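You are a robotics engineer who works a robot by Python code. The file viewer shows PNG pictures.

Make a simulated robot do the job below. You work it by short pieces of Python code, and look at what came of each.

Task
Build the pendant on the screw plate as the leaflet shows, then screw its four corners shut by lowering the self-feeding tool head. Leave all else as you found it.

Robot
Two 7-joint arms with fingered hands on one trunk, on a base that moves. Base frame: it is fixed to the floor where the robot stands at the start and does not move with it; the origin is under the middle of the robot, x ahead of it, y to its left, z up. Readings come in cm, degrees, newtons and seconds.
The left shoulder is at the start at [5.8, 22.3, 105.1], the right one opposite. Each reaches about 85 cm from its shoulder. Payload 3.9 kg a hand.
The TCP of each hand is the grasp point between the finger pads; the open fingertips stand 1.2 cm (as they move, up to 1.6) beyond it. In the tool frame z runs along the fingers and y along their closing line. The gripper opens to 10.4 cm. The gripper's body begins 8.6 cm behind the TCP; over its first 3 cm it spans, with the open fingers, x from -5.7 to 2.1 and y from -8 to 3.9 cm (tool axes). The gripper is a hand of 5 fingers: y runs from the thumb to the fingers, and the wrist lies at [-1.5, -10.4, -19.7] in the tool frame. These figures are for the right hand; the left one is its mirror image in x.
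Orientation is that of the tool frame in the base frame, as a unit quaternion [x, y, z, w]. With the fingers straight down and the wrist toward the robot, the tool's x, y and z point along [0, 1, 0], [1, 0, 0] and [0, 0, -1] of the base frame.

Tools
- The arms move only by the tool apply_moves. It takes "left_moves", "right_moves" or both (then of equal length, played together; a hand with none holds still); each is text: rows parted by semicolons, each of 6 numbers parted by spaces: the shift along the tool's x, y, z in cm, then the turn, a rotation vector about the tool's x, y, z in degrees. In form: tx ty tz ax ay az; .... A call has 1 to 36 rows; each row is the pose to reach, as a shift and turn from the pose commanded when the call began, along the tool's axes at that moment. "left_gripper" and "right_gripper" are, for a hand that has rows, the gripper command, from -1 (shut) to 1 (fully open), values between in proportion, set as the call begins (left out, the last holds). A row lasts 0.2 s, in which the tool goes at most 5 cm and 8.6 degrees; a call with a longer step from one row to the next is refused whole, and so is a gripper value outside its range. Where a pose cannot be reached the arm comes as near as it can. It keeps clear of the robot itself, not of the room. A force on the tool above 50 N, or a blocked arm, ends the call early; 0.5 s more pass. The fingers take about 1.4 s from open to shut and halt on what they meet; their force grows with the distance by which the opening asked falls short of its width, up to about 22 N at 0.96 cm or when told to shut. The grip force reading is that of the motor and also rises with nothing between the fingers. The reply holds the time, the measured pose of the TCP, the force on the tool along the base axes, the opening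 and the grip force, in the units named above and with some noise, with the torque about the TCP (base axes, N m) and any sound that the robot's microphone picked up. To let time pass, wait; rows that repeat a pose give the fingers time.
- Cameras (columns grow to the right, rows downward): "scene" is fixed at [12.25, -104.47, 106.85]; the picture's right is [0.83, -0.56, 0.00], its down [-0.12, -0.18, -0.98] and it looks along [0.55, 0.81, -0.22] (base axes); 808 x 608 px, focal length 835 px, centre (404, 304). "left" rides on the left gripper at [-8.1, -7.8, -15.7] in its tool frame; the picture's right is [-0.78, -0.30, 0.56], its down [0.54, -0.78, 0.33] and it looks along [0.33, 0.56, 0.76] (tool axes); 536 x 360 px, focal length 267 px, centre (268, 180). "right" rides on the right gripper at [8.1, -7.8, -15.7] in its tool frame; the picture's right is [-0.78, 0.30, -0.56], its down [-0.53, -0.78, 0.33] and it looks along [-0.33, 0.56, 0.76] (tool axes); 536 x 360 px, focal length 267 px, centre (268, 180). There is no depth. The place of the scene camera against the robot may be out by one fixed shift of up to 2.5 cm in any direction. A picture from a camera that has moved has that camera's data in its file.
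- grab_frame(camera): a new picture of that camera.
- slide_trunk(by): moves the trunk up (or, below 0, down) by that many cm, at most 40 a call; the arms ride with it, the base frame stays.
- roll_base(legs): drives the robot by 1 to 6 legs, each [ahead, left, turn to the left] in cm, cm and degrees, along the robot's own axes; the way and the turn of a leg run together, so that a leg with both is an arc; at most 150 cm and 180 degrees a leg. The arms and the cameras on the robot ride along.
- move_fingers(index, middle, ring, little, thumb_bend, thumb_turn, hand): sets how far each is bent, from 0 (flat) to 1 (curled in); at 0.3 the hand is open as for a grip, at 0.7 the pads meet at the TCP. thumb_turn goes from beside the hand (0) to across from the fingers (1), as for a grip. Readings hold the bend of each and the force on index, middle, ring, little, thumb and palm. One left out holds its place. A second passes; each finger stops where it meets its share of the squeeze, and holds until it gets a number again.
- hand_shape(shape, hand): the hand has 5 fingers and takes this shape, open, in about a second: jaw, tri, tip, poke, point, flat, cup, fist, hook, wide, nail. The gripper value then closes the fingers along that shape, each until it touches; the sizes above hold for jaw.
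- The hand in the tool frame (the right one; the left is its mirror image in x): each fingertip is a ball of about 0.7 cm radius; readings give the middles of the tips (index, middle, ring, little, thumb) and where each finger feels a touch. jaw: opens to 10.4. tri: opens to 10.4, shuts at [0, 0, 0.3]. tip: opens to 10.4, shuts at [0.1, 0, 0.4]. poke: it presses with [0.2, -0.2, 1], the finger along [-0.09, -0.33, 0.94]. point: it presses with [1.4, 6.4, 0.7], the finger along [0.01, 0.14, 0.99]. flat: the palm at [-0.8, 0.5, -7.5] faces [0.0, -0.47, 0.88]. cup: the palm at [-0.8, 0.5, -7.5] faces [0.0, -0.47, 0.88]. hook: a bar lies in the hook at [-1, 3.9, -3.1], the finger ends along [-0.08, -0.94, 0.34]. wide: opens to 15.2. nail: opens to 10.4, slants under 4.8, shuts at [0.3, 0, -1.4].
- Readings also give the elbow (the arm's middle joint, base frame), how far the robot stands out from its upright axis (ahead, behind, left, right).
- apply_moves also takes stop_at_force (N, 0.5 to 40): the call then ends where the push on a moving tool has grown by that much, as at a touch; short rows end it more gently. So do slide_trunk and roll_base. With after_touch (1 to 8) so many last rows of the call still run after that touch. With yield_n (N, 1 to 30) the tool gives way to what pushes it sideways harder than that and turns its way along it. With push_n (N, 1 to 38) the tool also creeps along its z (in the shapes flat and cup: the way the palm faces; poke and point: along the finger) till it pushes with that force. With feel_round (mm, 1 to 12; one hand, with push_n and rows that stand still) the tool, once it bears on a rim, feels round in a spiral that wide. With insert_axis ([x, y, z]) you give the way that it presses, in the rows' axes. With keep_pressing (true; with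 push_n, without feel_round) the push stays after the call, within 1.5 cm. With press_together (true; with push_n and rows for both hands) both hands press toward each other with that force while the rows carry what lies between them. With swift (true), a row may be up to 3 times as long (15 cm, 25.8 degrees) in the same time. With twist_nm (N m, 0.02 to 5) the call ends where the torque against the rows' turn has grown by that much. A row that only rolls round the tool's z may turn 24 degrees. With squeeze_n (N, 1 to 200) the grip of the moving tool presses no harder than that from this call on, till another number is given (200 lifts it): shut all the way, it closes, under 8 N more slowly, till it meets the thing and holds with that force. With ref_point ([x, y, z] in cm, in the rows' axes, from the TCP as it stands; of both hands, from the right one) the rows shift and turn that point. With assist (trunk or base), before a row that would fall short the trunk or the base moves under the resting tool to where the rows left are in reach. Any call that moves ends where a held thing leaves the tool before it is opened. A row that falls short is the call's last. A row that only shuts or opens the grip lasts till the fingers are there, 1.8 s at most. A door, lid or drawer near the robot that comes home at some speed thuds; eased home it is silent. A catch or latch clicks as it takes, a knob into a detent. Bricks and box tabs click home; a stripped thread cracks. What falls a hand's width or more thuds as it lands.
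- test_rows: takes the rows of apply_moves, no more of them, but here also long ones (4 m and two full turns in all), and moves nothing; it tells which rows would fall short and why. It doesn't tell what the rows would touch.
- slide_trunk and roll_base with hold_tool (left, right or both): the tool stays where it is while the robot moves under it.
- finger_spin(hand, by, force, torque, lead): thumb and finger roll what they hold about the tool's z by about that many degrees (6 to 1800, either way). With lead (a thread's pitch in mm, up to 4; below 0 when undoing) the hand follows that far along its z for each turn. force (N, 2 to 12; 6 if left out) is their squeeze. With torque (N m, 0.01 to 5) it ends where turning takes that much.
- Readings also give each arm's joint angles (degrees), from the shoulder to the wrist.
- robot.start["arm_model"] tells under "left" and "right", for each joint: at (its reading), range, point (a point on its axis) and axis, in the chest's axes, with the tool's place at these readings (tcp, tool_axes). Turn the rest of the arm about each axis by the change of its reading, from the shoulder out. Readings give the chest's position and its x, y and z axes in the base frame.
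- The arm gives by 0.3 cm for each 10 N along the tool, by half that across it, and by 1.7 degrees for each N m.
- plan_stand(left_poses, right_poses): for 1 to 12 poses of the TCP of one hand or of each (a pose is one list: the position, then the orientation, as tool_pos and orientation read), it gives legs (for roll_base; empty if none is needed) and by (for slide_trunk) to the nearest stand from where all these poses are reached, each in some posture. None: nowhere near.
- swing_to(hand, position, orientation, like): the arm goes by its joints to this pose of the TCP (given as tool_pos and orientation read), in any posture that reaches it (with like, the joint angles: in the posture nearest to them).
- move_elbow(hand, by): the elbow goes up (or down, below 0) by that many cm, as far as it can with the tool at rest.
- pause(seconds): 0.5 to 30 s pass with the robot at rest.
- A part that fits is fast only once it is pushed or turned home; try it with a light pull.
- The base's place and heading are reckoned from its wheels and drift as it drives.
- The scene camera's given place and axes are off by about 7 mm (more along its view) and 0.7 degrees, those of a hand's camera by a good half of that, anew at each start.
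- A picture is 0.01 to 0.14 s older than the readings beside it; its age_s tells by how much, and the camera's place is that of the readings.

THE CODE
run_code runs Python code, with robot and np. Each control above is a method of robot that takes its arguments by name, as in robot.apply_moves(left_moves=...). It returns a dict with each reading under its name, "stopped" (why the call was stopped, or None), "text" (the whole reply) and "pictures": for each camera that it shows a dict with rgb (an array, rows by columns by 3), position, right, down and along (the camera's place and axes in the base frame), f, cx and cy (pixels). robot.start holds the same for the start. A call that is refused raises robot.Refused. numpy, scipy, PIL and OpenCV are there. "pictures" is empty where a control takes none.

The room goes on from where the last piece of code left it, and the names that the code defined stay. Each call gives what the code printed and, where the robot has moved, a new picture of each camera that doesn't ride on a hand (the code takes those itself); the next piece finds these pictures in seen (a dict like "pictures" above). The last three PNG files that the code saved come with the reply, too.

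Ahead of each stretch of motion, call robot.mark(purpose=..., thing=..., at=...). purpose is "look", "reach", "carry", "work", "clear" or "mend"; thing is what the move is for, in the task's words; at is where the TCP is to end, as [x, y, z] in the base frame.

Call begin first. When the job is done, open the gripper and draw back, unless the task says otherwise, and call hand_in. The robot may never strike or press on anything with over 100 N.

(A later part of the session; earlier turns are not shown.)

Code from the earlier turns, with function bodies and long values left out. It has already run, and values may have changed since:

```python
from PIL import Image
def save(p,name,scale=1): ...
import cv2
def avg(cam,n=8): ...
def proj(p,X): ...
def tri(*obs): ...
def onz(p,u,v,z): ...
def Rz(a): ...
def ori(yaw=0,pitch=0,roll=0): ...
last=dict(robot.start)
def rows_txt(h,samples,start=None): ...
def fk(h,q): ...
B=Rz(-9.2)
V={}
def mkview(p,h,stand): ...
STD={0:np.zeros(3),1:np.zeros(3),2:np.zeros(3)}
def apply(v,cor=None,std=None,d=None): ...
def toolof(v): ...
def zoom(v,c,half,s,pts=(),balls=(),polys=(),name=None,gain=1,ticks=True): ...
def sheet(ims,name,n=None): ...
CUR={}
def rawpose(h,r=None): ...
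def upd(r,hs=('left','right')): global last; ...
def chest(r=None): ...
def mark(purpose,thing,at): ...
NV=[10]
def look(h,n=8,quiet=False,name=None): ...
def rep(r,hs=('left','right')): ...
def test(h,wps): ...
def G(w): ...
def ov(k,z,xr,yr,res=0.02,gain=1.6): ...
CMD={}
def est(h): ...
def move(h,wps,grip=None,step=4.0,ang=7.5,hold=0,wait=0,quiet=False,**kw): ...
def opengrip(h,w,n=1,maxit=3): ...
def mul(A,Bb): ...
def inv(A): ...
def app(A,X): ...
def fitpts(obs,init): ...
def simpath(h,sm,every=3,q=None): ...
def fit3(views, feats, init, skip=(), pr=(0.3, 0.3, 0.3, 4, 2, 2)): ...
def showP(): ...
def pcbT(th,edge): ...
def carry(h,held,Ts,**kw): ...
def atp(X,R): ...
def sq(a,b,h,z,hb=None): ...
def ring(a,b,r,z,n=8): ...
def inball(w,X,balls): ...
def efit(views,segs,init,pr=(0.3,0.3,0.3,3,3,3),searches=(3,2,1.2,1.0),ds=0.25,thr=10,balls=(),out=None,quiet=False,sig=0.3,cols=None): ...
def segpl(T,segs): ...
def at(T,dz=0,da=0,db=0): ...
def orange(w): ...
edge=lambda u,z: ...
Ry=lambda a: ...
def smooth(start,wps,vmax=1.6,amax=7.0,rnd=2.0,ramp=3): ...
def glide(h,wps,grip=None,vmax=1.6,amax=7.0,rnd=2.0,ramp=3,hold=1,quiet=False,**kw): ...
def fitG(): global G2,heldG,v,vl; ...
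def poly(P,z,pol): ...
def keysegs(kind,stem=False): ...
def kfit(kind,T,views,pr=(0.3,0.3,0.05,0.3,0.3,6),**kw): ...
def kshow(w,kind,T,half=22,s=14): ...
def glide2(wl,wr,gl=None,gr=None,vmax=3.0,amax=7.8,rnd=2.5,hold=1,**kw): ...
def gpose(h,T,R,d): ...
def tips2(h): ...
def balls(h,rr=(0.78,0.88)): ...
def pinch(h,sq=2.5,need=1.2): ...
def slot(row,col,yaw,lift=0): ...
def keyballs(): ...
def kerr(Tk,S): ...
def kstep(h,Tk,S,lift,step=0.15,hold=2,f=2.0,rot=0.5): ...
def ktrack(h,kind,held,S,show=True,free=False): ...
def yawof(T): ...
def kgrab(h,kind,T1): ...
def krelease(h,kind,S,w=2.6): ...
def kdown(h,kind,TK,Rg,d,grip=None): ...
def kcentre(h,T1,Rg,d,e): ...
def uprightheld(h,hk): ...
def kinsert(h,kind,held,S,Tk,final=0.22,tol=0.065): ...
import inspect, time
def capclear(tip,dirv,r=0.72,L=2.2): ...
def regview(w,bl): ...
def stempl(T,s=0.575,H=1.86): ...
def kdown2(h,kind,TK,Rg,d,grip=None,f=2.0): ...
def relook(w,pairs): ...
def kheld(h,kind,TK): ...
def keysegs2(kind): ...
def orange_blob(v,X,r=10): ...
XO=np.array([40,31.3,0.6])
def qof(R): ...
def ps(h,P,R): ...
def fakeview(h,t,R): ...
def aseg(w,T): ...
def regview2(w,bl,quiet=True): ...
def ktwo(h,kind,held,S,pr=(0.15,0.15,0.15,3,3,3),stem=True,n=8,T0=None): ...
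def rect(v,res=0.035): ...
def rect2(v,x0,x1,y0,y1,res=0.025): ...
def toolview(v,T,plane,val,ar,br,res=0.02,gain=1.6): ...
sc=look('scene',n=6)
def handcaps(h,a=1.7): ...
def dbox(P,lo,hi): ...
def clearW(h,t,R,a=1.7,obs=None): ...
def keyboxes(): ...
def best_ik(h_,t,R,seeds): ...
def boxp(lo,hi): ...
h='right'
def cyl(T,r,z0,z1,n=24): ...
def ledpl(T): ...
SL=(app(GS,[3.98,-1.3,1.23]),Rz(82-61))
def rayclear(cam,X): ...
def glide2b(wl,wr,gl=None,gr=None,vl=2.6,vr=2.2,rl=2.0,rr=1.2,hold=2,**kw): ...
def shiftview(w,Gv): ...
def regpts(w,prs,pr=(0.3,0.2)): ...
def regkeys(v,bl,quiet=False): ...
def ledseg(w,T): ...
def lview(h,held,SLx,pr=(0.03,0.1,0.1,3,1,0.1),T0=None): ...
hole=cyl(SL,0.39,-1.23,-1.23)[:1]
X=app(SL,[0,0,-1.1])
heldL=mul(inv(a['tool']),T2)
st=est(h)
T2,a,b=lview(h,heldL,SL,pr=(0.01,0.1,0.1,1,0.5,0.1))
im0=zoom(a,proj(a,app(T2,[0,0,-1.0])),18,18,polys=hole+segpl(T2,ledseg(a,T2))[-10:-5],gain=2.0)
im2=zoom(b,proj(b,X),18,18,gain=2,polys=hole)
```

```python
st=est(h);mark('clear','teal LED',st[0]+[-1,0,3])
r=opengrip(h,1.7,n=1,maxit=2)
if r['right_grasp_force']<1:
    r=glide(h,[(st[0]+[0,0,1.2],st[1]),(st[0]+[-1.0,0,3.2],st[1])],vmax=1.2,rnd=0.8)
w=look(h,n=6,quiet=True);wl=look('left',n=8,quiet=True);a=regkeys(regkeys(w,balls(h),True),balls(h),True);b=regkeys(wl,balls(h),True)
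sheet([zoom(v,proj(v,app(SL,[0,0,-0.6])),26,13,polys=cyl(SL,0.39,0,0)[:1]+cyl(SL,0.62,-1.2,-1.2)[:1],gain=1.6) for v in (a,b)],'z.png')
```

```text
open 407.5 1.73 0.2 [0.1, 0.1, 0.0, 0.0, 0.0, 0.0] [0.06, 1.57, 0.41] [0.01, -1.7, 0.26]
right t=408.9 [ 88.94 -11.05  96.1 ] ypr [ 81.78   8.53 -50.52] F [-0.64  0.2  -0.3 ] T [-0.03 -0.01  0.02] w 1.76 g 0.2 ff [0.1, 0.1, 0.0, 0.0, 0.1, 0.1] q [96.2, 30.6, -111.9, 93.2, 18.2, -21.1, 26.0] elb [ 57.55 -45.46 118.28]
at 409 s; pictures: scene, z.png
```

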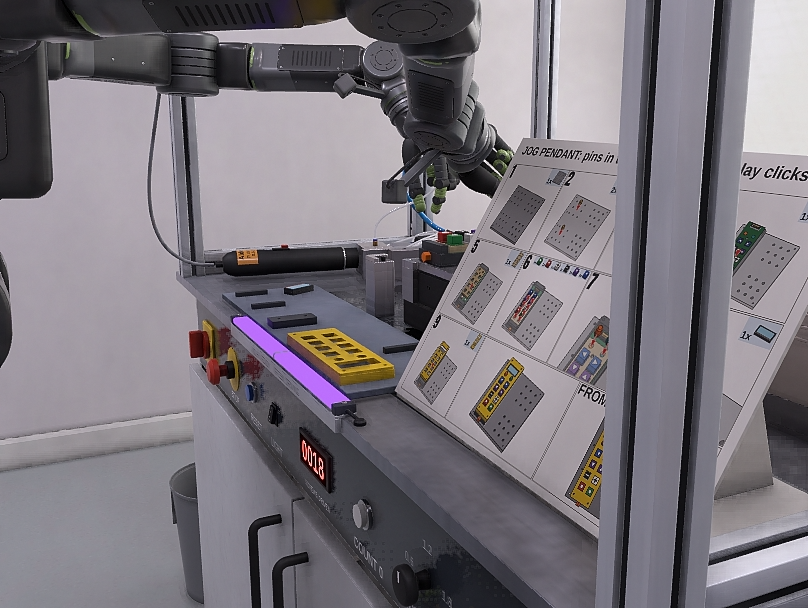

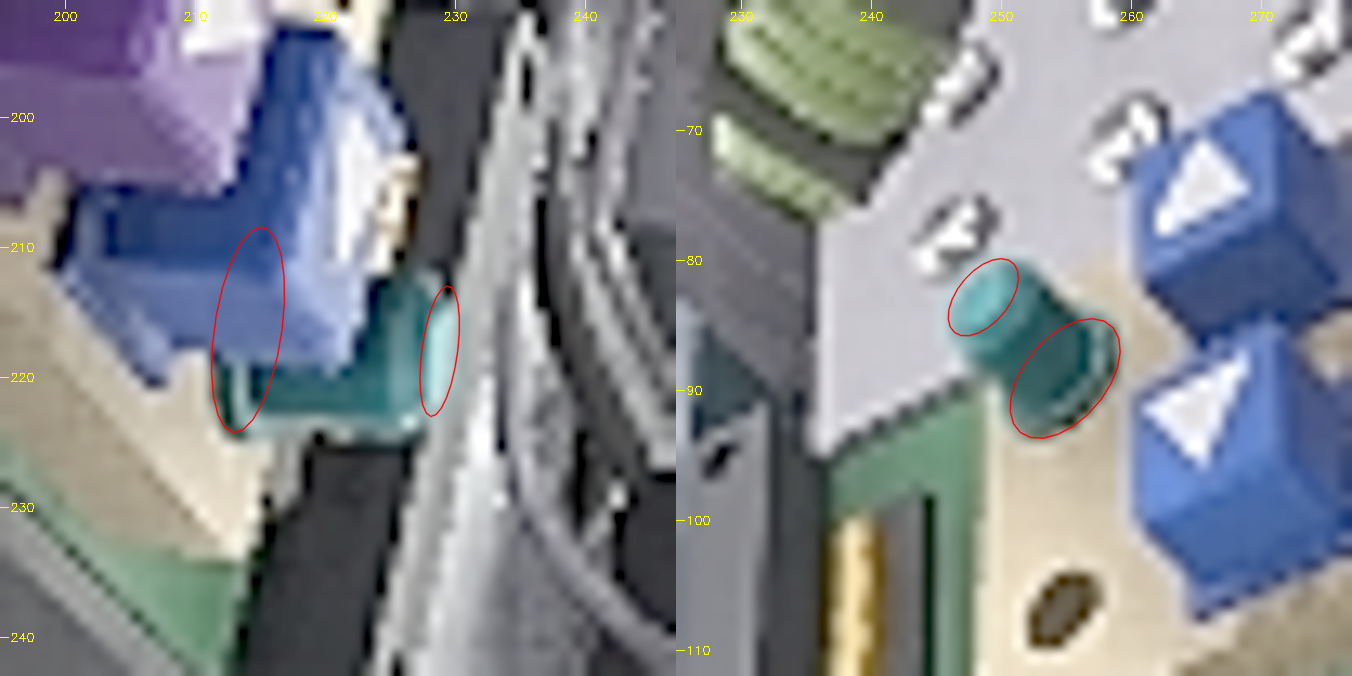

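```python
def test2(h,wps):
    r=robot.test_rows(**{h+'_moves':rows_txt(h,[(np.array(p,float),R) for p,R in wps])});return r
for z in (12,8,6,4,2,0.8):
    r=test2('left',[([50,25,100],ori(0)),([33,24,z],ori(0,-28))]);print(z,r['text'].split('\n')[0][:700]);
print({k:v for k,v in r.items() if k not in last and k!='pictures'})
```

```text
12 left hand would fall short: row 1, 2 (row 1: joint 4 at its end (1 is at the shoulder); short by 9.5 cm and 17.0 degrees; the last pose is in reach with the trunk moved by -25.0 cm; with assist the robot looks for a place from which the rows are in reach)
8 left hand would fall short: row 1, 2 (row 1: joint 4 at its end (1 is at the shoulder); short by 9.5 cm and 17.0 degrees; the last pose is in reach with the trunk moved by -25.0 cm; with assist the robot looks for a place from which the rows are in reach)
6 left hand would fall short: row 1, 2 (row 1: joint 4 at its end (1 is at the shoulder); short by 9.5 cm and 17.0 degrees; the last pose is in reach with the trunk moved by -25.0 cm; with assist the robot looks for a place from which the rows are in reach)
4 left hand would fall short: row 1, 2 (row 1: joint 4 at its end (1 is at the shoulder); short by 9.5 cm and 17.0 degrees; the last pose is in reach with the trunk moved by -25.0 cm; with assist the robot looks for a place from which the rows are in reach)
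2 left hand would fall short: row 1, 2 (row 1: joint 4 at its end (1 is at the shoulder); short by 9.5 cm and 17.0 degrees; no clear posture reaches the last pose from here; with assist the robot looks for a place from which the rows are in reach)
0.8 left hand would fall short: row 1, 2 (row 1: joint 4 at its end (1 is at the shoulder); short by 9.5 cm and 17.0 degrees; no clear posture reaches the last pose from here; with assist the robot looks for a place from which the rows are in reach)
{'left hand would fall short': 'row 1, 2 (row 1: joint 4 at its end (1 is at the shoulder); short by 9.5 cm and 17.0 degrees; no clear posture reaches the last pose from here; with assist the robot looks for a place from which the rows are in reach)', 'left fingertips at the last pose, as now bent (base frame)': [[37.3, 18.4, -0.1], [38.4, 19.2, 5.6], [38.8, 20.7, 6.5], [39.2, 21.8, 6.9], [34.6, 18.9, 1.3]]}
at 409 s; pictures: scene
```

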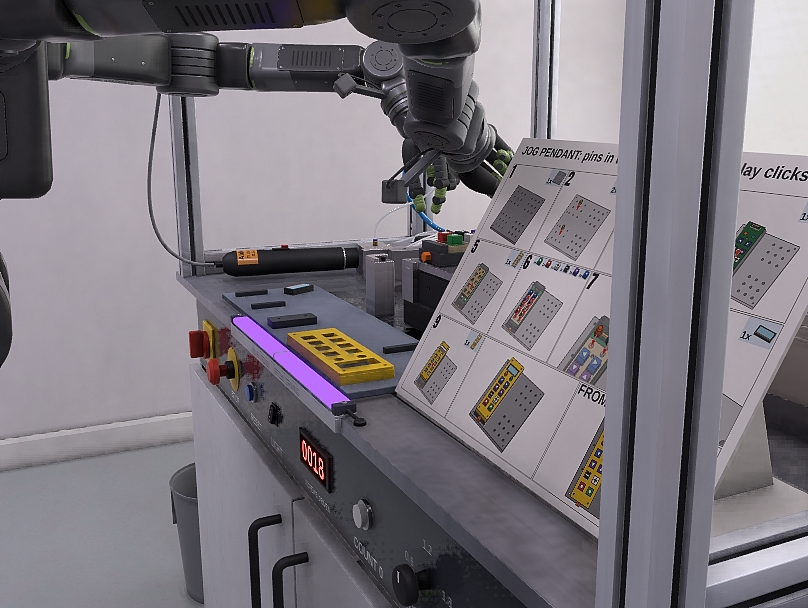

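```python
import re
def lowest(P,R,h='left',lo=-4,hi=16):
    def ok(z):
        t=test2(h,[([P[0],P[1],z],R)])['text'].split('\n')[0]
        m=re.search(r'trunk moved by (-?[\d.]+)',t);return (float(m.group(1)) if m else None)
    a=ok(hi)
    if a is None: return None
    for i in range(6):
        mid=(lo+hi)/2;b=ok(mid)
        if b is None: lo=mid
        else: hi=mid;a=b
    return round(hi,1),a
t0=time.time()
for P in ((28,24),(34,24),(40,24),(46,22),(34,28),(40,31),(40,20),(46,16),(54,10)):
    print(P,[lowest(P,ori(0,pt)) for pt in (-28,0)],round(time.time()-t0))
```

```text
(28, 24) [(4.4, -25.0), (9.8, -25.0)] 12
(34, 24) [(3.8, -25.0), (8.2, -25.0)] 22
(40, 24) [(3.5, -25.0), (6.9, -25.0)] 33
(46, 22) [(3.5, -25.0), (5.7, -25.0)] 43
(34, 28) [(4.4, -25.0), (8.8, -25.0)] 54
(40, 31) [(5.1, -25.0), (8.5, -25.0)] 65
(40, 20) [(2.9, -25.0), (9.1, -25.0)] 75
(46, 16) [(2.9, -25.0), (13.2, -20.0)] 86
(54, 10) [(4.4, -25.0), (12.9, -25.0)] 97
at 409 s; pictures: scene
```

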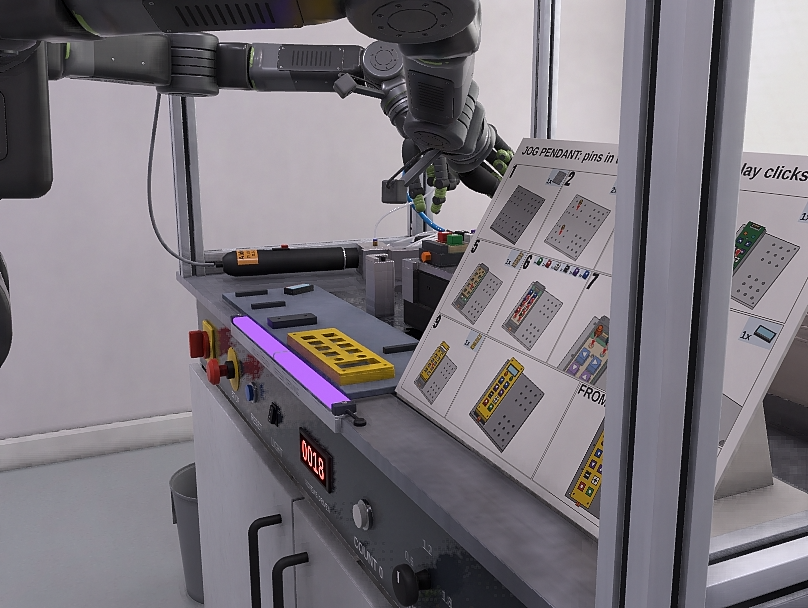

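```python
t0=time.time()
for yw in (-90,-45,0,45,90,135,180):
    R=ori(yw,-5);row=[]
    for wp_ in ((46,18),(42,22),(50,14),(50,20)):
        P=np.array(wp_)-(R@np.array([1.5,-10.4,-19.7]))[:2]
        row.append((np.round(P).tolist(),lowest(P,R,lo=1,hi=9)))
    print(yw,row,round(time.time()-t0))
```

```text
-90 [([44.0, 9.0], None), ([40.0, 13.0], None), ([48.0, 5.0], None), ([48.0, 11.0], None)] 4
-45 [([51.0, 11.0], (4.6, -25.0)), ([47.0, 15.0], (4.8, -25.0)), ([55.0, 7.0], (5.1, -25.0)), ([55.0, 13.0], (5.4, -25.0))] 26
0 [([55.0, 16.0], (4.6, -25.0)), ([51.0, 20.0], (4.6, -25.0)), ([59.0, 12.0], (5.1, -25.0)), ([59.0, 18.0], (5.4, -25.0))] 47
45 [([53.0, 23.0], (4.6, -25.0)), ([49.0, 27.0], (4.8, -25.0)), ([57.0, 19.0], (5.1, -25.0)), ([57.0, 25.0], (5.4, -25.0))] 69
90 [([48.0, 27.0], (4.6, -25.0)), ([44.0, 31.0], (4.8, -25.0)), ([52.0, 23.0], (5.1, -25.0)), ([52.0, 29.0], (5.4, -25.0))] 92
135 [([41.0, 25.0], (4.6, -25.0)), ([37.0, 29.0], (4.8, -25.0)), ([45.0, 21.0], (5.1, -25.0)), ([45.0, 27.0], (5.4, -25.0))] 114
180 [([37.0, 20.0], None), ([33.0, 24.0], None), ([41.0, 16.0], None), ([41.0, 22.0], (5.4, -25.0))] 121
at 409 s; pictures: scene
```

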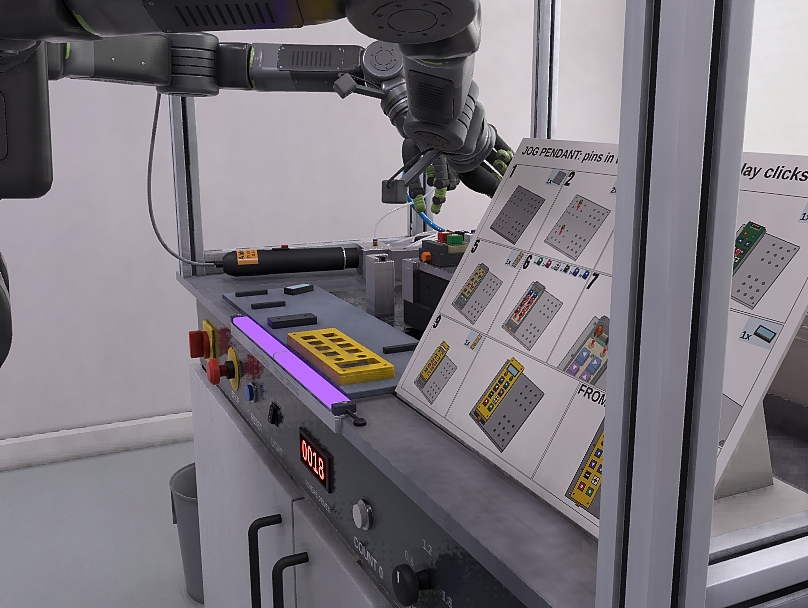

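```python
ims=[]
for k in ('L172','L180','R217','R236','R239','R240'):
    v=V[k];o=orange_blob(v,XO,14)
    if o is None: print(k,'none',proj(v,XO));continue
    c=onz(v,*o,0.6);print(k,np.round(c,2),np.round(v['position']))
    ims.append(ov(k,0.6,(c[0]-3,c[0]+3),(c[1]-3,c[1]+3),res=0.015,gain=1.2)[:398,:398])
sheet(ims,'z.png',3)
for k in ('L172','L180'): print(k,V[k]['position'],proj(V[k],XO))
save(V['L180'],'a.png',2.5)
sc=V['S199'];print('bin top',[np.round(onz(sc,190,480,z)) for z in (28,35)],'foot',np.round(onz(sc,196,603,0)))
```

```text
Traceback (most recent call last):
  File "code252", line 3, in <module>
    v=V[k];o=orange_blob(v,XO,14)
             ~~~~~~~~~~~^^^^^^^^^
  File "code214", line 6, in orange_blob
    yy,xx=np.mgrid[:2*r,:2*r];return (x0+(g*xx).sum()/g.sum()+0.5,y0+(g*yy).sum()/g.sum()+0.5)
                                          ~^~~
ValueError: operands could not be broadcast together with shapes (28,16) (28,28)
at 409 s; pictures: none, as the robot has not moved
```

```python
def orange_blob(v,X,r=10):
    uv=proj(v,X);x0,y0=max(int(uv[0])-r,0),max(int(uv[1])-r,0)
    c=v['rgb'][y0:y0+2*r,x0:x0+2*r].astype(float);g=np.clip(c[...,0]-c[...,2]-20,0,None)
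    if g.sum()<50: return None
    yy,xx=np.mgrid[:g.shape[0],:g.shape[1]];return (x0+(g*xx).sum()/g.sum()+0.5,y0+(g*yy).sum()/g.sum()+0.5)
ims=[]
for k in ('L172','L180','R217','R236','R239','R240'):
    v=V[k];o=orange_blob(v,XO,14)
    if o is None: print(k,'none',proj(v,XO));continue
    c=onz(v,*o,0.6);print(k,np.round(c,2),np.round(v['position']))
    ims.append(ov(k,0.6,(c[0]-3,c[0]+3),(c[1]-3,c[1]+3),res=0.015,gain=1.2)[:398,:398])
sheet(ims,'z.png',3)
save(V['L180'],'a.png',2.5)
sc=V['S199'];print('bin top',[np.round(onz(sc,190,480,z)) for z in (28,35)],'foot',np.round(onz(sc,196,603,0)))
```

```text
L172 [39.91 31.18  0.6 ] [ 53.  25. 110.]
L180 [39.71 31.7   0.6 ] [ 51.  25. 103.]
R217 [42.56 29.05  0.6 ] [ 62. -19.  99.]
R236 [39.5  31.78  0.6 ] [ 54. -15.  99.]
R239 [39.58 31.62  0.6 ] [ 54. -15.  96.]
R240 [39.67 31.66  0.6 ] [ 54. -16.  96.]
bin top [array([60., 75., 28.]), array([58., 59., 35.])] foot [59. 70.  0.]
at 409 s; pictures: z.png, a.png
```

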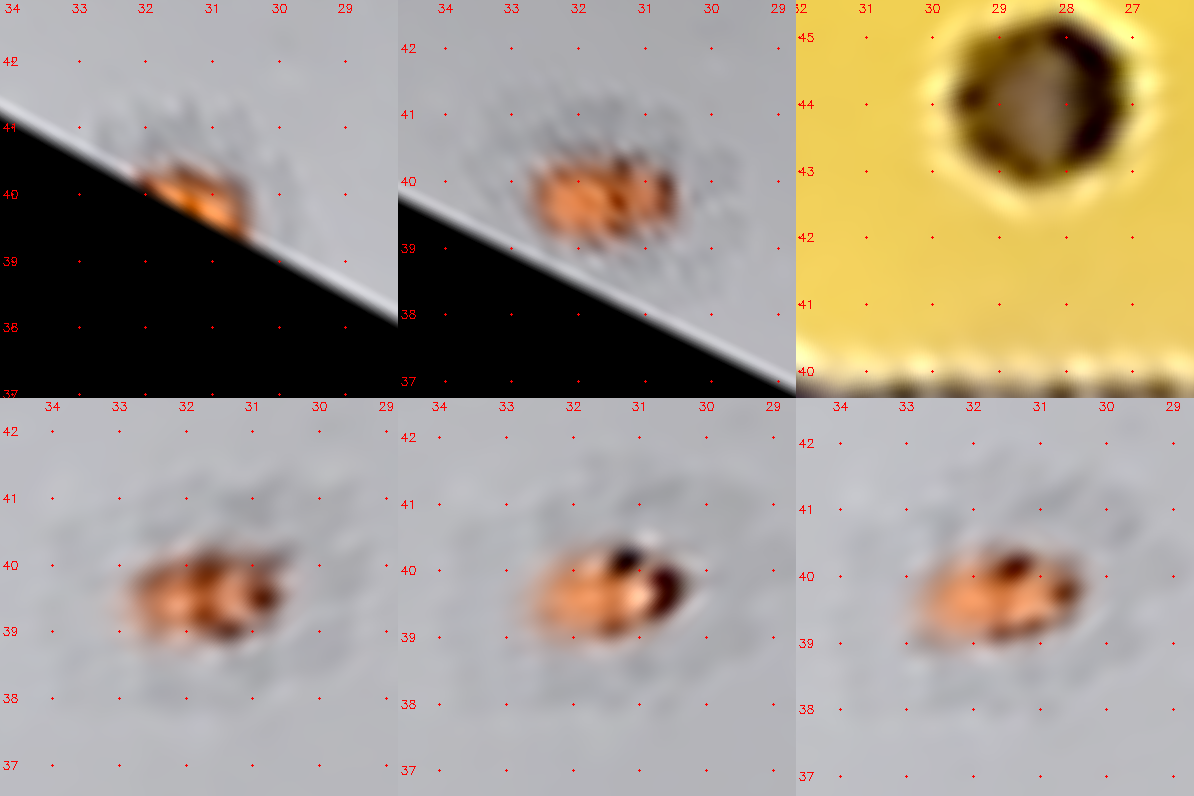

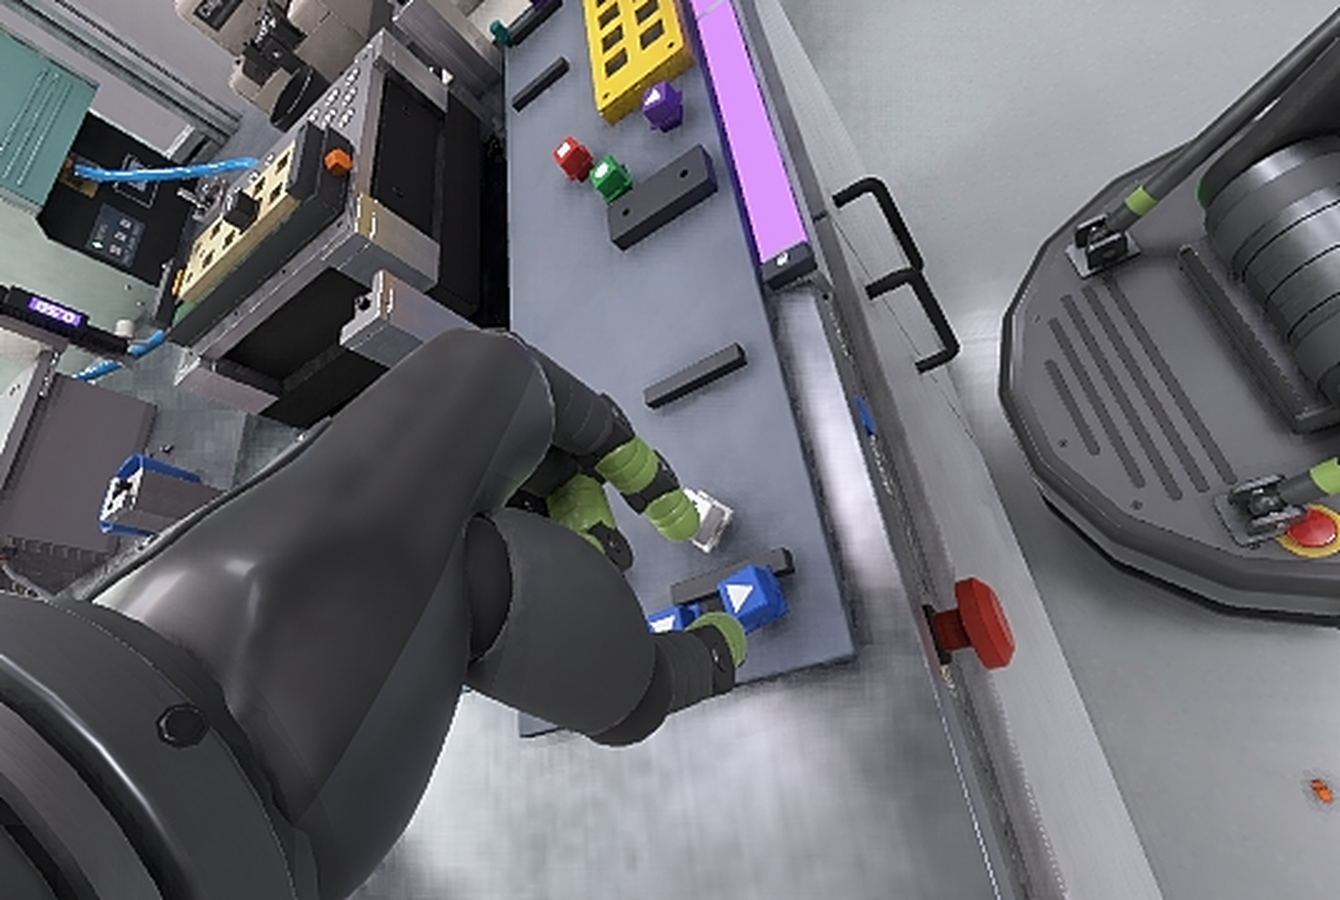

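```python
a_,b_=V['L180'],V['R239']
for nm,p,q_ in (('screw1',(1137,506),(72,368)),('screw2',(1063,443),(5,468)),('estop',(1312,530),(42,212))):
    X,e=tri((a_,p[0]/2.5,p[1]/2.5),(b_,q_[0]/2.5,q_[1]/2.5));print(nm,np.round(X,1),e,'r',round(float(np.hypot(*(X[:2]-[26.2,-8]))),1))
def ringp(r_,z): return [[26.2+r_*np.cos(t),-8+r_*np.sin(t),z] for t in np.linspace(0,6.283,60)]
ims=[]
for v in (a_,b_):
    im=np.array(Image.fromarray(v['rgb']).resize((1340,900),Image.LANCZOS))
    for r_,z,c in ((28,0,(255,0,0)),(28,10,(0,255,0)),(28,20,(0,0,255))):
        P=np.array(ringp(r_,z));P=P[(P-v['position'])@v['along']>5];cv2.polylines(im,[np.int32(proj(v,P)*2.5)],False,c,1,cv2.LINE_AA)
    ims.append(im)
Image.fromarray(np.hstack([ims[0][:,900:],ims[1][:,:440]])).save('z.png')
```

```text
screw1 [44.6  4.4 24.5] [0.1, 0.1] r 22.2
screw2 [48.1 -4.3 24.9] [0.3, 0.4] r 22.2
estop [34.1 11.2 26.8] [0.1, 0.1] r 20.7
at 409 s; pictures: z.png
```

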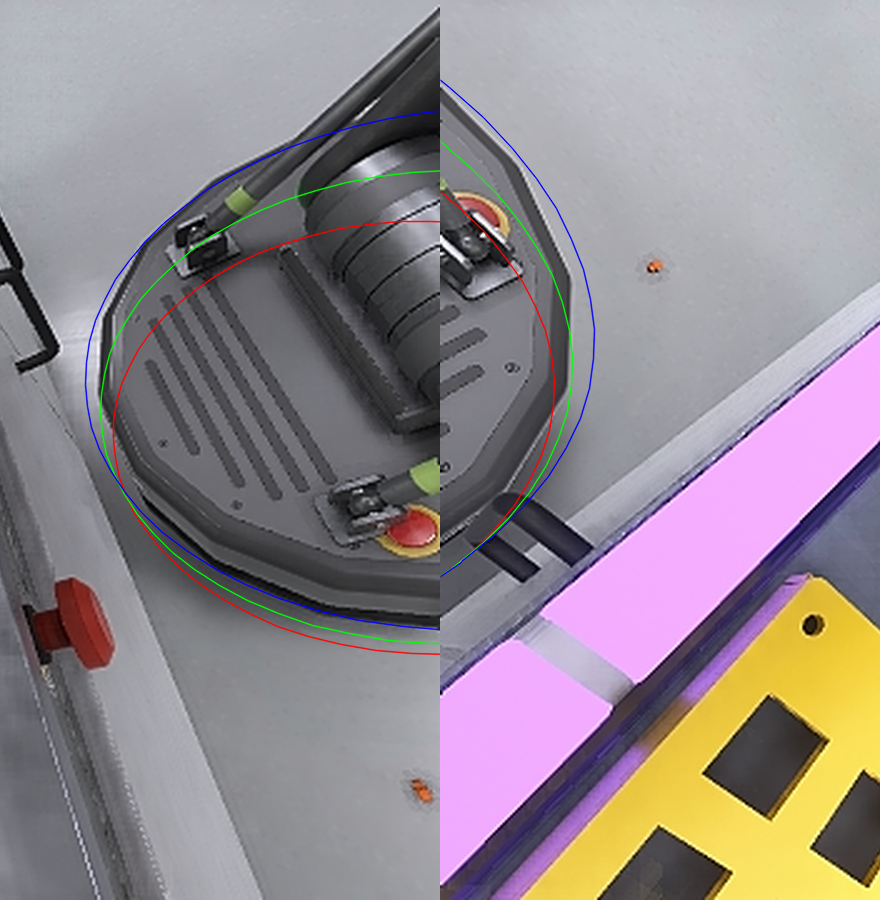

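```python
def baseW():
    x,y,a=last['robot x, y, heading'];p=B.T@np.array([x,y,0]);return p[:2],a+9.2
def legto(P,hd):
    p,a=baseW();th=hd-a;D=Rz(-a-th/2)[:2,:2]@(np.array(P)-p)
    k=1 if abs(th)<1e-3 else np.radians(th/2)/np.sin(np.radians(th/2));return [round(float(D[0]*k),2),round(float(D[1]*k),2),round(float(th),2)]
print(baseW(),STD);HOME=baseW()
lg=legto([3.25,14.3],-25);print(lg)
mark('mend','orange LED on the floor',[63.8,2.6,94.5])
r=upd(robot.roll_base(legs=[lg]));CMD.clear();rep(r);print(baseW(),r['chest position'])
```

```text
(array([26.23, -7.88]), 0.0) {0: array([ 0.2 , -0.26, -0.1 ]), 1: array([ 0.14, -0.12, -0.04]), 2: array([0., 0., 0.])}
[-27.45, 16.81, -25.0]
left t=411.1 [64.09  2.07 94.42] ypr [-95.75   0.04  -0.34] F [0.41 0.57 0.5 ] T [ 0.05 -0.   -0.01] w 1.52 g 0.1 ff [0.0, 0.0, 0.0, 0.0, 0.0, 0.0] q [88.1, 33.5, -87.7, 63.5, 113.5, -61.3, -47.8] elb [ 47.2   36.   115.24]
right t=411.1 [ 58.91 -15.43  95.79] ypr [ 56.22   8.68 -49.82] F [-0.3  -0.05 -0.5 ] T [0.04 0.02 0.03] w 1.76 g 0.1 ff [0.1, 0.0, 0.0, 0.0, 0.1, 0.0] q [96.4, 30.4, -112.2, 92.8, 18.8, -20.8, 26.0] elb [ 15.38 -32.8  118.51]
(array([ 3.22, 14.13]), -25.500000000000004) [4.46, 14.36, 117.43]
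at 411 s; pictures: scene
```

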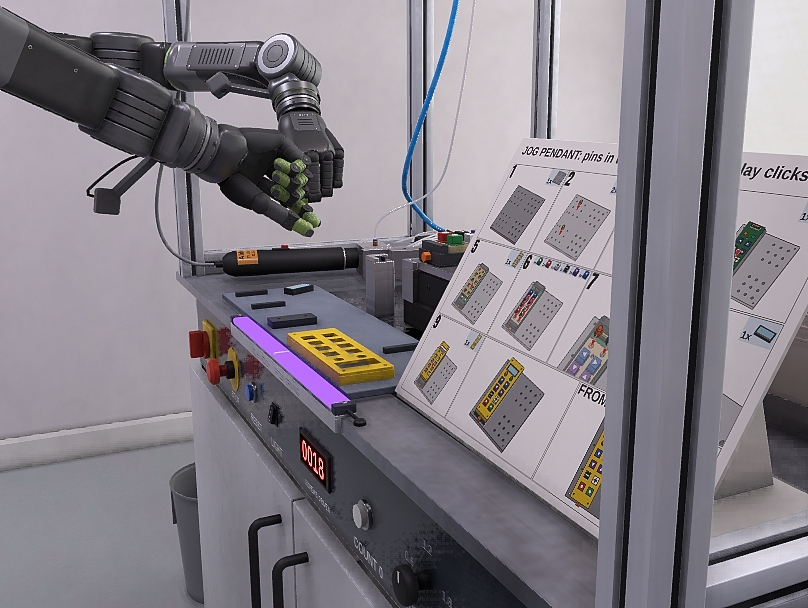

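```python
ch=chest()
def relW(x,y,z):
    p,a=baseW();return np.r_[p+Rz(a)[:2,:2]@np.array([x,y]),z]
wl_=[([53,17,94],ori(-50)),([43,27,88],ori(-15)),([40,31.5,70],ori(5,-2)),([39.65,32,48],ori(5,-3))]
wr_=[(relW(42,-24,100),ori(0,0,-10))]
sm=smooth(est('left'),[(np.array(p,float),R) for p,R in wl_],3.5,7,3,3);print(len(sm));q=simpath('left',sm,every=2)
sm=smooth(est('right'),wr_,3.5,7,3,3);print(len(sm));simpath('right',sm,every=3)
test('left',wl_);test('right',wr_)
```

```text
26
0 [63.5  2.8 94.4] [ 88.  36. -89.  67. 112. -59. -44.] 0.0 elb [ 48.  37. 115.] 
2 [60.8  6.5 94.3] [ 91.  47. -94.  86. 103. -50. -23.] 0.01 elb [ 46.  43. 117.] 
4 [57.5 10.9 94.2] [  95.   57. -100.  104.   87.  -46.    4.] 0.0 elb [ 44.  49. 118.] 
6 [54.3 15.3 94. ] [  97.   66. -102.  119.   70.  -49.   30.] 0.0 elb [ 41.  54. 118.] 
8 [50.6 19.4 92.6] [  95.   74. -104.  131.   54.  -55.   53.] 0.0 elb [ 38.  57. 117.] 
10 [46.8 23.2 90.3] [  90.   80. -106.  142.   39.  -64.   73.] 0.0 elb [ 36.  59. 116.] 
12 [43.2 26.9 87.6] [ 105.   80. -130.  142.   34.  -65.   88.] 2.79 elb [ 35.  59. 118.] 
14 [41.9 28.7 81.3] [  98.   72. -145.  142.   11.  -70.  114.] 0.91 elb [ 38.  57. 117.] 
16 [40.8 30.3 74.8] [  84.   65. -144.  136.    2.  -75.  131.] 0.0 elb [ 41.  54. 113.] 
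18 [40.  31.5 68.3] [  72.   58. -142.  125.   -1.  -75.  143.] 0.0 elb [ 42.  51. 109.] 
20 [39.9 31.7 61.5] [  63.   50. -141.  112.   -3.  -71.  149.] 0.0 elb [ 42.  48. 105.] 
22 [39.8 31.8 54.8] [  54.   43. -139.   97.   -5.  -65.  155.] 0.0 elb [ 41.  45. 100.] 
24 [39.7 32.  49.1] [  46.   36. -137.   82.   -5.  -59.  159.] 0.0 elb [39. 42. 97.] 
25 [39.6 32.  48. ] [  45.   35. -137.   79.   -6.  -58.  160.] 0.0 elb [39. 42. 96.] 
12
0 [ 58.  -15.8  95.9] [  97.   32. -112.   95.   20.  -22.   27.] 0.02 elb [ 15. -33. 119.] [58.6, 35.2, 30.8]
3 [ 50.5 -18.5  97.1] [ 102.   41. -113.  110.   30.  -36.   33.] 0.0 elb [ 11. -36. 121.] [63.8, 41.5, 36.4]
6 [ 42.  -21.5  98.3] [ 108.   52. -113.  122.   44.  -48.   39.] 0.0 elb [  4. -38. 122.] [70.0, 47.8, 42.5]
9 [ 33.6 -24.6  99.6] [ 115.   65. -113.  130.   60.  -57.   41.] 0.0 elb [ -3. -39. 123.] [75.6, 53.6, 48.3]
11 [ 30.8 -25.6 100. ] [ 117.   69. -113.  131.   65.  -61.   41.] 0.0 elb [ -6. -39. 122.] [76.7, 55.4, 50.3]
TEST left hand would fall short: row 2, 3 (row 2: joint 4 at its end (1 is at the shoulder); short by 4.2 cm and 9.0 degrees; another posture of the arm reaches the last pose; with assist the robot looks for a place from which the rows are in reach)
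TEST every row is in reach
at 412 s; pictures: scene
```

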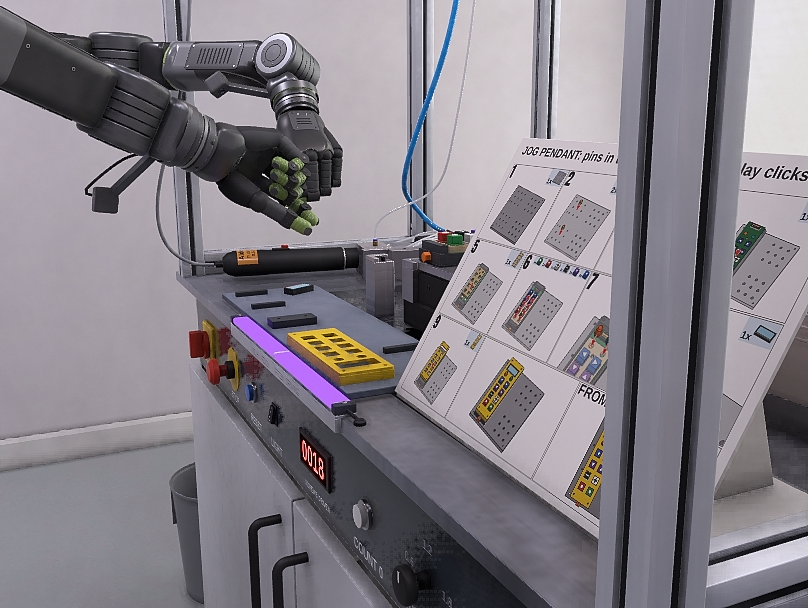

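```python
wl_=[([54,11,93],ori(-85)),([44.5,19,87],ori(-75)),([42,24,72],ori(-55)),([40,30,57],ori(-15,-2)),([39.65,32,48],ori(5,-3))]
sm=smooth(est('left'),[(np.array(p,float),R) for p,R in wl_],3.5,7,3,3);print(len(sm));q=simpath('left',sm,every=2)
r=robot.test_rows(left_moves=rows_txt('left',sm,est('left')));print(r['text'].split('\n')[0])
OB3={'bench':([55,-70,0],[130,50,82]),'estop':([51,10,66],[56,33,78]),'handles':([52.5,-8,35],[58,6,65])}
print([min(v[0] for k,v in clearW('left',p,R,1.7,OB3).items()) for p,R in sm])
```

```text
23
0 [63.2  2.8 94.3] [ 88.  36. -88.  68. 113. -60. -45.] 0.0 elb [ 48.  37. 115.] 
2 [58.9  6.7 93.7] [ 89.  47. -92.  87. 106. -53. -31.] 0.0 elb [ 46.  44. 116.] 
4 [53.7 11.2 92.7] [ 90.  59. -96. 106.  96. -47. -16.] 0.0 elb [ 44.  50. 116.] 
6 [48.9 15.3 89.8] [  88.   68. -100.  120.   83.  -42.   -2.] 0.0 elb [ 40.  54. 116.] 
8 [44.5 19.2 86.2] [  82.   76. -104.  130.   65.  -37.   12.] 0.0 elb [ 37.  58. 115.] 
10 [43.3 21.4 79.8] [  70.   77. -106.  129.   37.  -32.   36.] 0.01 elb [ 36.  58. 113.] 
12 [42.2 23.6 73.2] [  54.   74. -103.  124.   10.  -31.   61.] 0.0 elb [ 36.  58. 110.] 
14 [41.4 25.7 67.8] [ 40.  70. -98. 118.  -8. -38.  84.] 0.0 elb [ 35.  57. 107.] 
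16 [40.7 27.8 62.5] [ 31.  64. -95. 111. -17. -45. 100.] 0.0 elb [ 34.  56. 103.] 
18 [40.1 29.8 57.3] [ 24.  58. -93. 102. -19. -51. 113.] 0.0 elb [33. 55. 99.] 
20 [39.8 31.3 51.1] [ 19.  49. -90.  87. -19. -53. 124.] 0.0 elb [31. 52. 95.] 
22 [39.6 32.  48. ] [ 17.  44. -88.  79. -18. -53. 130.] 0.0 elb [30. 50. 93.] 
every row is in reach
[11.15, 10.9, 10.54, 10.17, 9.67, 8.83, 8.66, 9.29, 8.8, 6.97, 5.14, 3.15, 3.04, 3.24, 3.73, 4.3, 4.94, 5.64, 6.3, 7.42, 9.21, 10.66, 10.87]
at 412 s; pictures: scene
```

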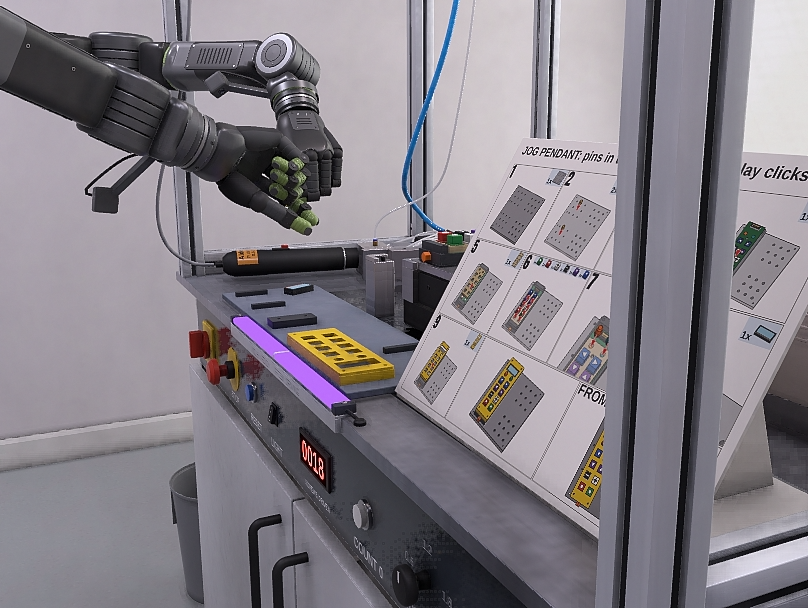

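```python
mark('mend','orange LED on the floor',[39.65,32,48])
r=glide2b(wl_,wr_,gl=G(2.6),vl=3.5,vr=3.5,rl=3,rr=3,hold=1)
def rawlook(h,n=6,name=None):
    p=avg(h,n);NV[0]+=1;k=h[0].upper()+str(NV[0]);v=apply(mkview(p,h,2));V[k]=v;v['k']=k;v['nomask']=True;v['tips']=np.array(last[h+'_fingertips']);v['t_raw']=rawpose(h);v['tool']=toolof(v);CUR[h]=v['tool']
    if name: save(v,name,2.5)
    return v
w=rawlook('left',name='a.png');o=orange_blob(w,XO,14);print(o,onz(w,*o,0.6) if o else None,last['chest position'],last['trunk travel left (down, up)'])
```

```text
left t=417.3 [39.81 31.98 47.76] ypr [ 4.82 -2.67 -0.18] F [0.48 0.18 0.2 ] T [ 0.   -0.01 -0.01] w 2.62 g 0.1 ff [0.1, 0.0, 0.0, 0.0, 0.2, 0.1] q [15.7, 43.4, -85.2, 77.6, -18.4, -51.6, 127.9] elb [29.07 49.99 92.99]
right t=417.3 [ 30.65 -25.47 100.14] ypr [ 0.35  0.28 -9.9 ] F [-0.31  0.05  0.  ] T [ 0.02 -0.01 -0.02] w 1.76 g 0.0 ff [0.0, 0.1, 0.1, 0.0, 0.0, 0.0] q [118.1, 68.8, -113.5, 131.1, 65.6, -60.6, 41.3] elb [ -5.52 -39.19 122.31]
(np.float64(394.84272300469485), np.float64(264.3993672177995)) [39.58 31.76  0.6 ] [3.96, 14.71, 117.33] [-28.8, 10.3]
at 417 s; pictures: scene, a.png
```

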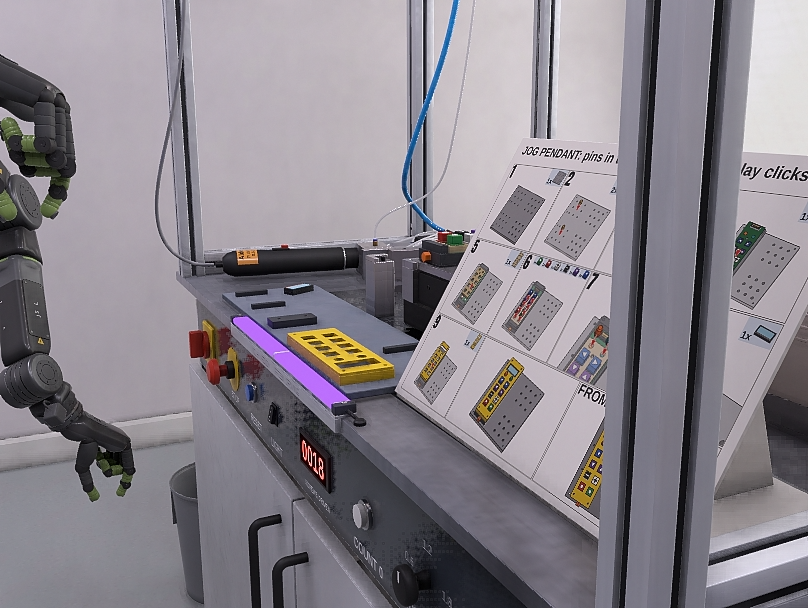

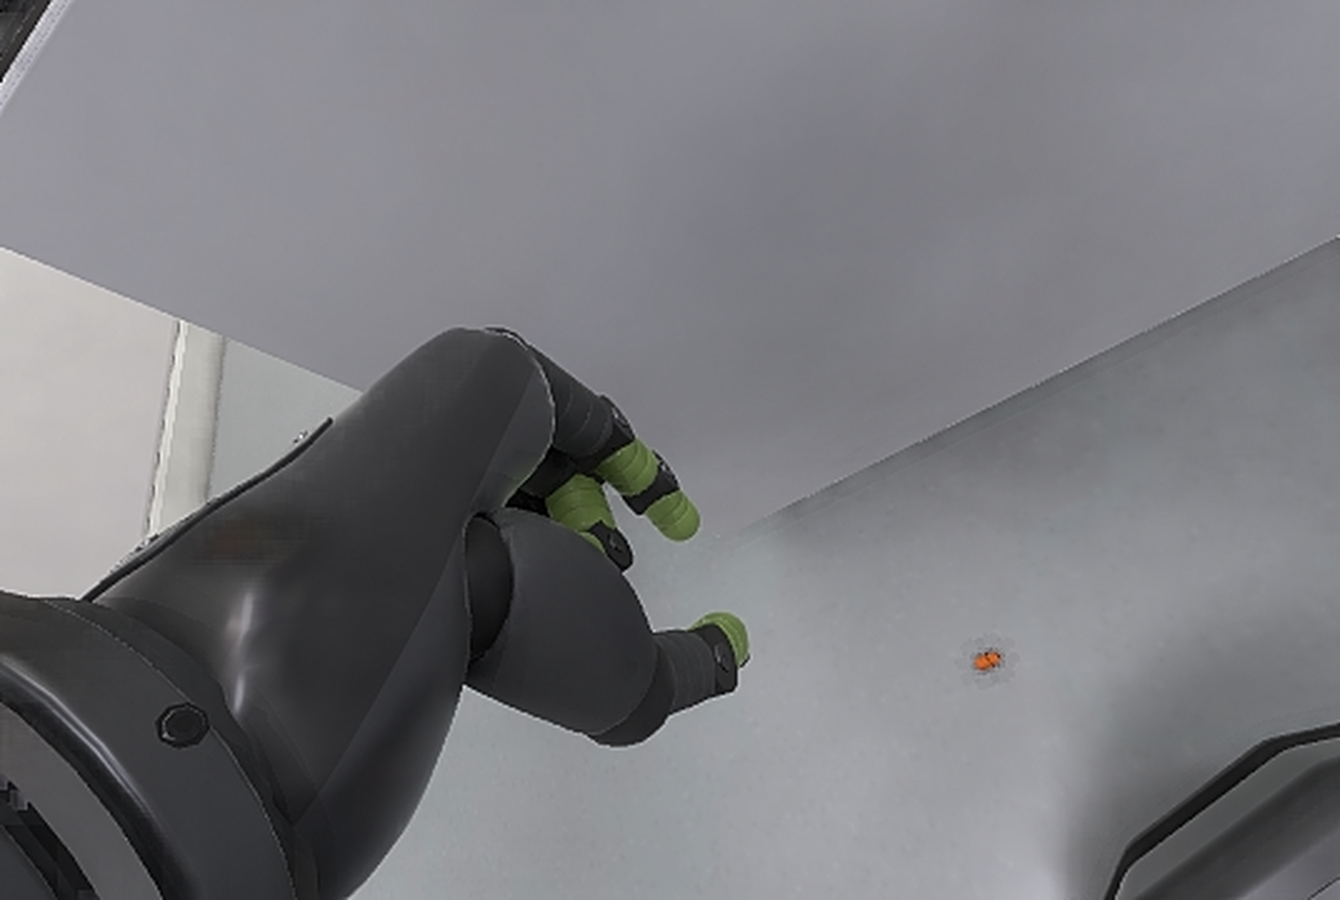

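```python
mark('mend','orange LED on the floor',[39.65,32,19])
r=upd(robot.slide_trunk(by=-28.8));CMD.clear();rep(r);print(r['chest position'],r['chest axes'],r['trunk travel left (down, up)'],r['stands out'])
ch=chest();w2=rawlook('left',name='a.png');o2=orange_blob(w2,XO,14);print(o2,onz(w2,*o2,0.6),tri((w,)+o,(w2,)+o2))
q=np.array(last['left_joint angles']);P=ch[0]+fk('left',q)[2]@ch[1].T;print('shoulder',P[1],'wrist',P[6])
for pt in (3,0,-3,-6):
    for z in (2,1.5,1.1,0.7,0.3):
        t=test2('left',[([39.6,32,z],ori(5,pt))])['text'].split('\n')[0];print(pt,z,t[:140])
```

```text
left t=421.4 [39.8  32.   19.21] ypr [ 4.74 -2.59 -0.1 ] F [-0.2  -0.03  0.2 ] T [-0.02 -0.02 -0.03] w 2.62 g 0.0 ff [0.0, 0.0, 0.1, 0.1, 0.1, 0.1] q [-11.0, 33.5, -23.0, 100.0, -38.8, -43.0, 97.7] elb [18.54 50.84 60.75]
right t=421.4 [ 32.1  -26.15  58.75] ypr [  0.75 -14.14  -2.85] F [-0.56 -0.29  0.1 ] T [-0.03 -0.01  0.  ] w 1.76 g 0.0 ff [0.0, 0.0, 0.0, 0.0, 0.0, 0.0] q [101.4, 76.9, -74.5, 142.9, 67.9, -75.3, 39.9] elb [  2.34 -44.22  80.02]
  >> the right hand was carried 1.6 cm aside 
[15.44, 6.83, 84.58] [[0.7081, -0.4861, -0.5121], [0.5662, 0.8243, 0.0004], [0.4219, -0.2902, 0.8589]] [0.0, 39.1] [50.1, 46.7, 47.4, 60.4]
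(np.float64(356.28223684210525), np.float64(252.93840460526314)) [39.52 31.55  0.6 ] (array([39.77, 31.94, -0.98]), [0.2, 0.3])
shoulder [26.7  28.04 82.65] wrist [33.28 33.04 34.91]
3 2 every row is in reach
3 1.5 every row is in reach
3 1.1 every row is in reach
3 0.7 every row is in reach
3 0.3 left hand would fall short: row 1 (row 1: joint 7 at its end (1 is at the shoulder); short by 0.4 cm and 0.0 degrees; no clear posture reach
0 2 every row is in reach
0 1.5 every row is in reach
0 1.1 every row is in reach
0 0.7 every row is in reach
0 0.3 every row is in reach
-3 2 every row is in reach
-3 1.5 every row is in reach
-3 1.1 every row is in reach
-3 0.7 every row is in reach
-3 0.3 every row is in reach
-6 2 every row is in reach
-6 1.5 every row is in reach
-6 1.1 every row is in reach
-6 0.7 every row is in reach
-6 0.3 every row is in reach
at 421 s; pictures: scene, a.png
```

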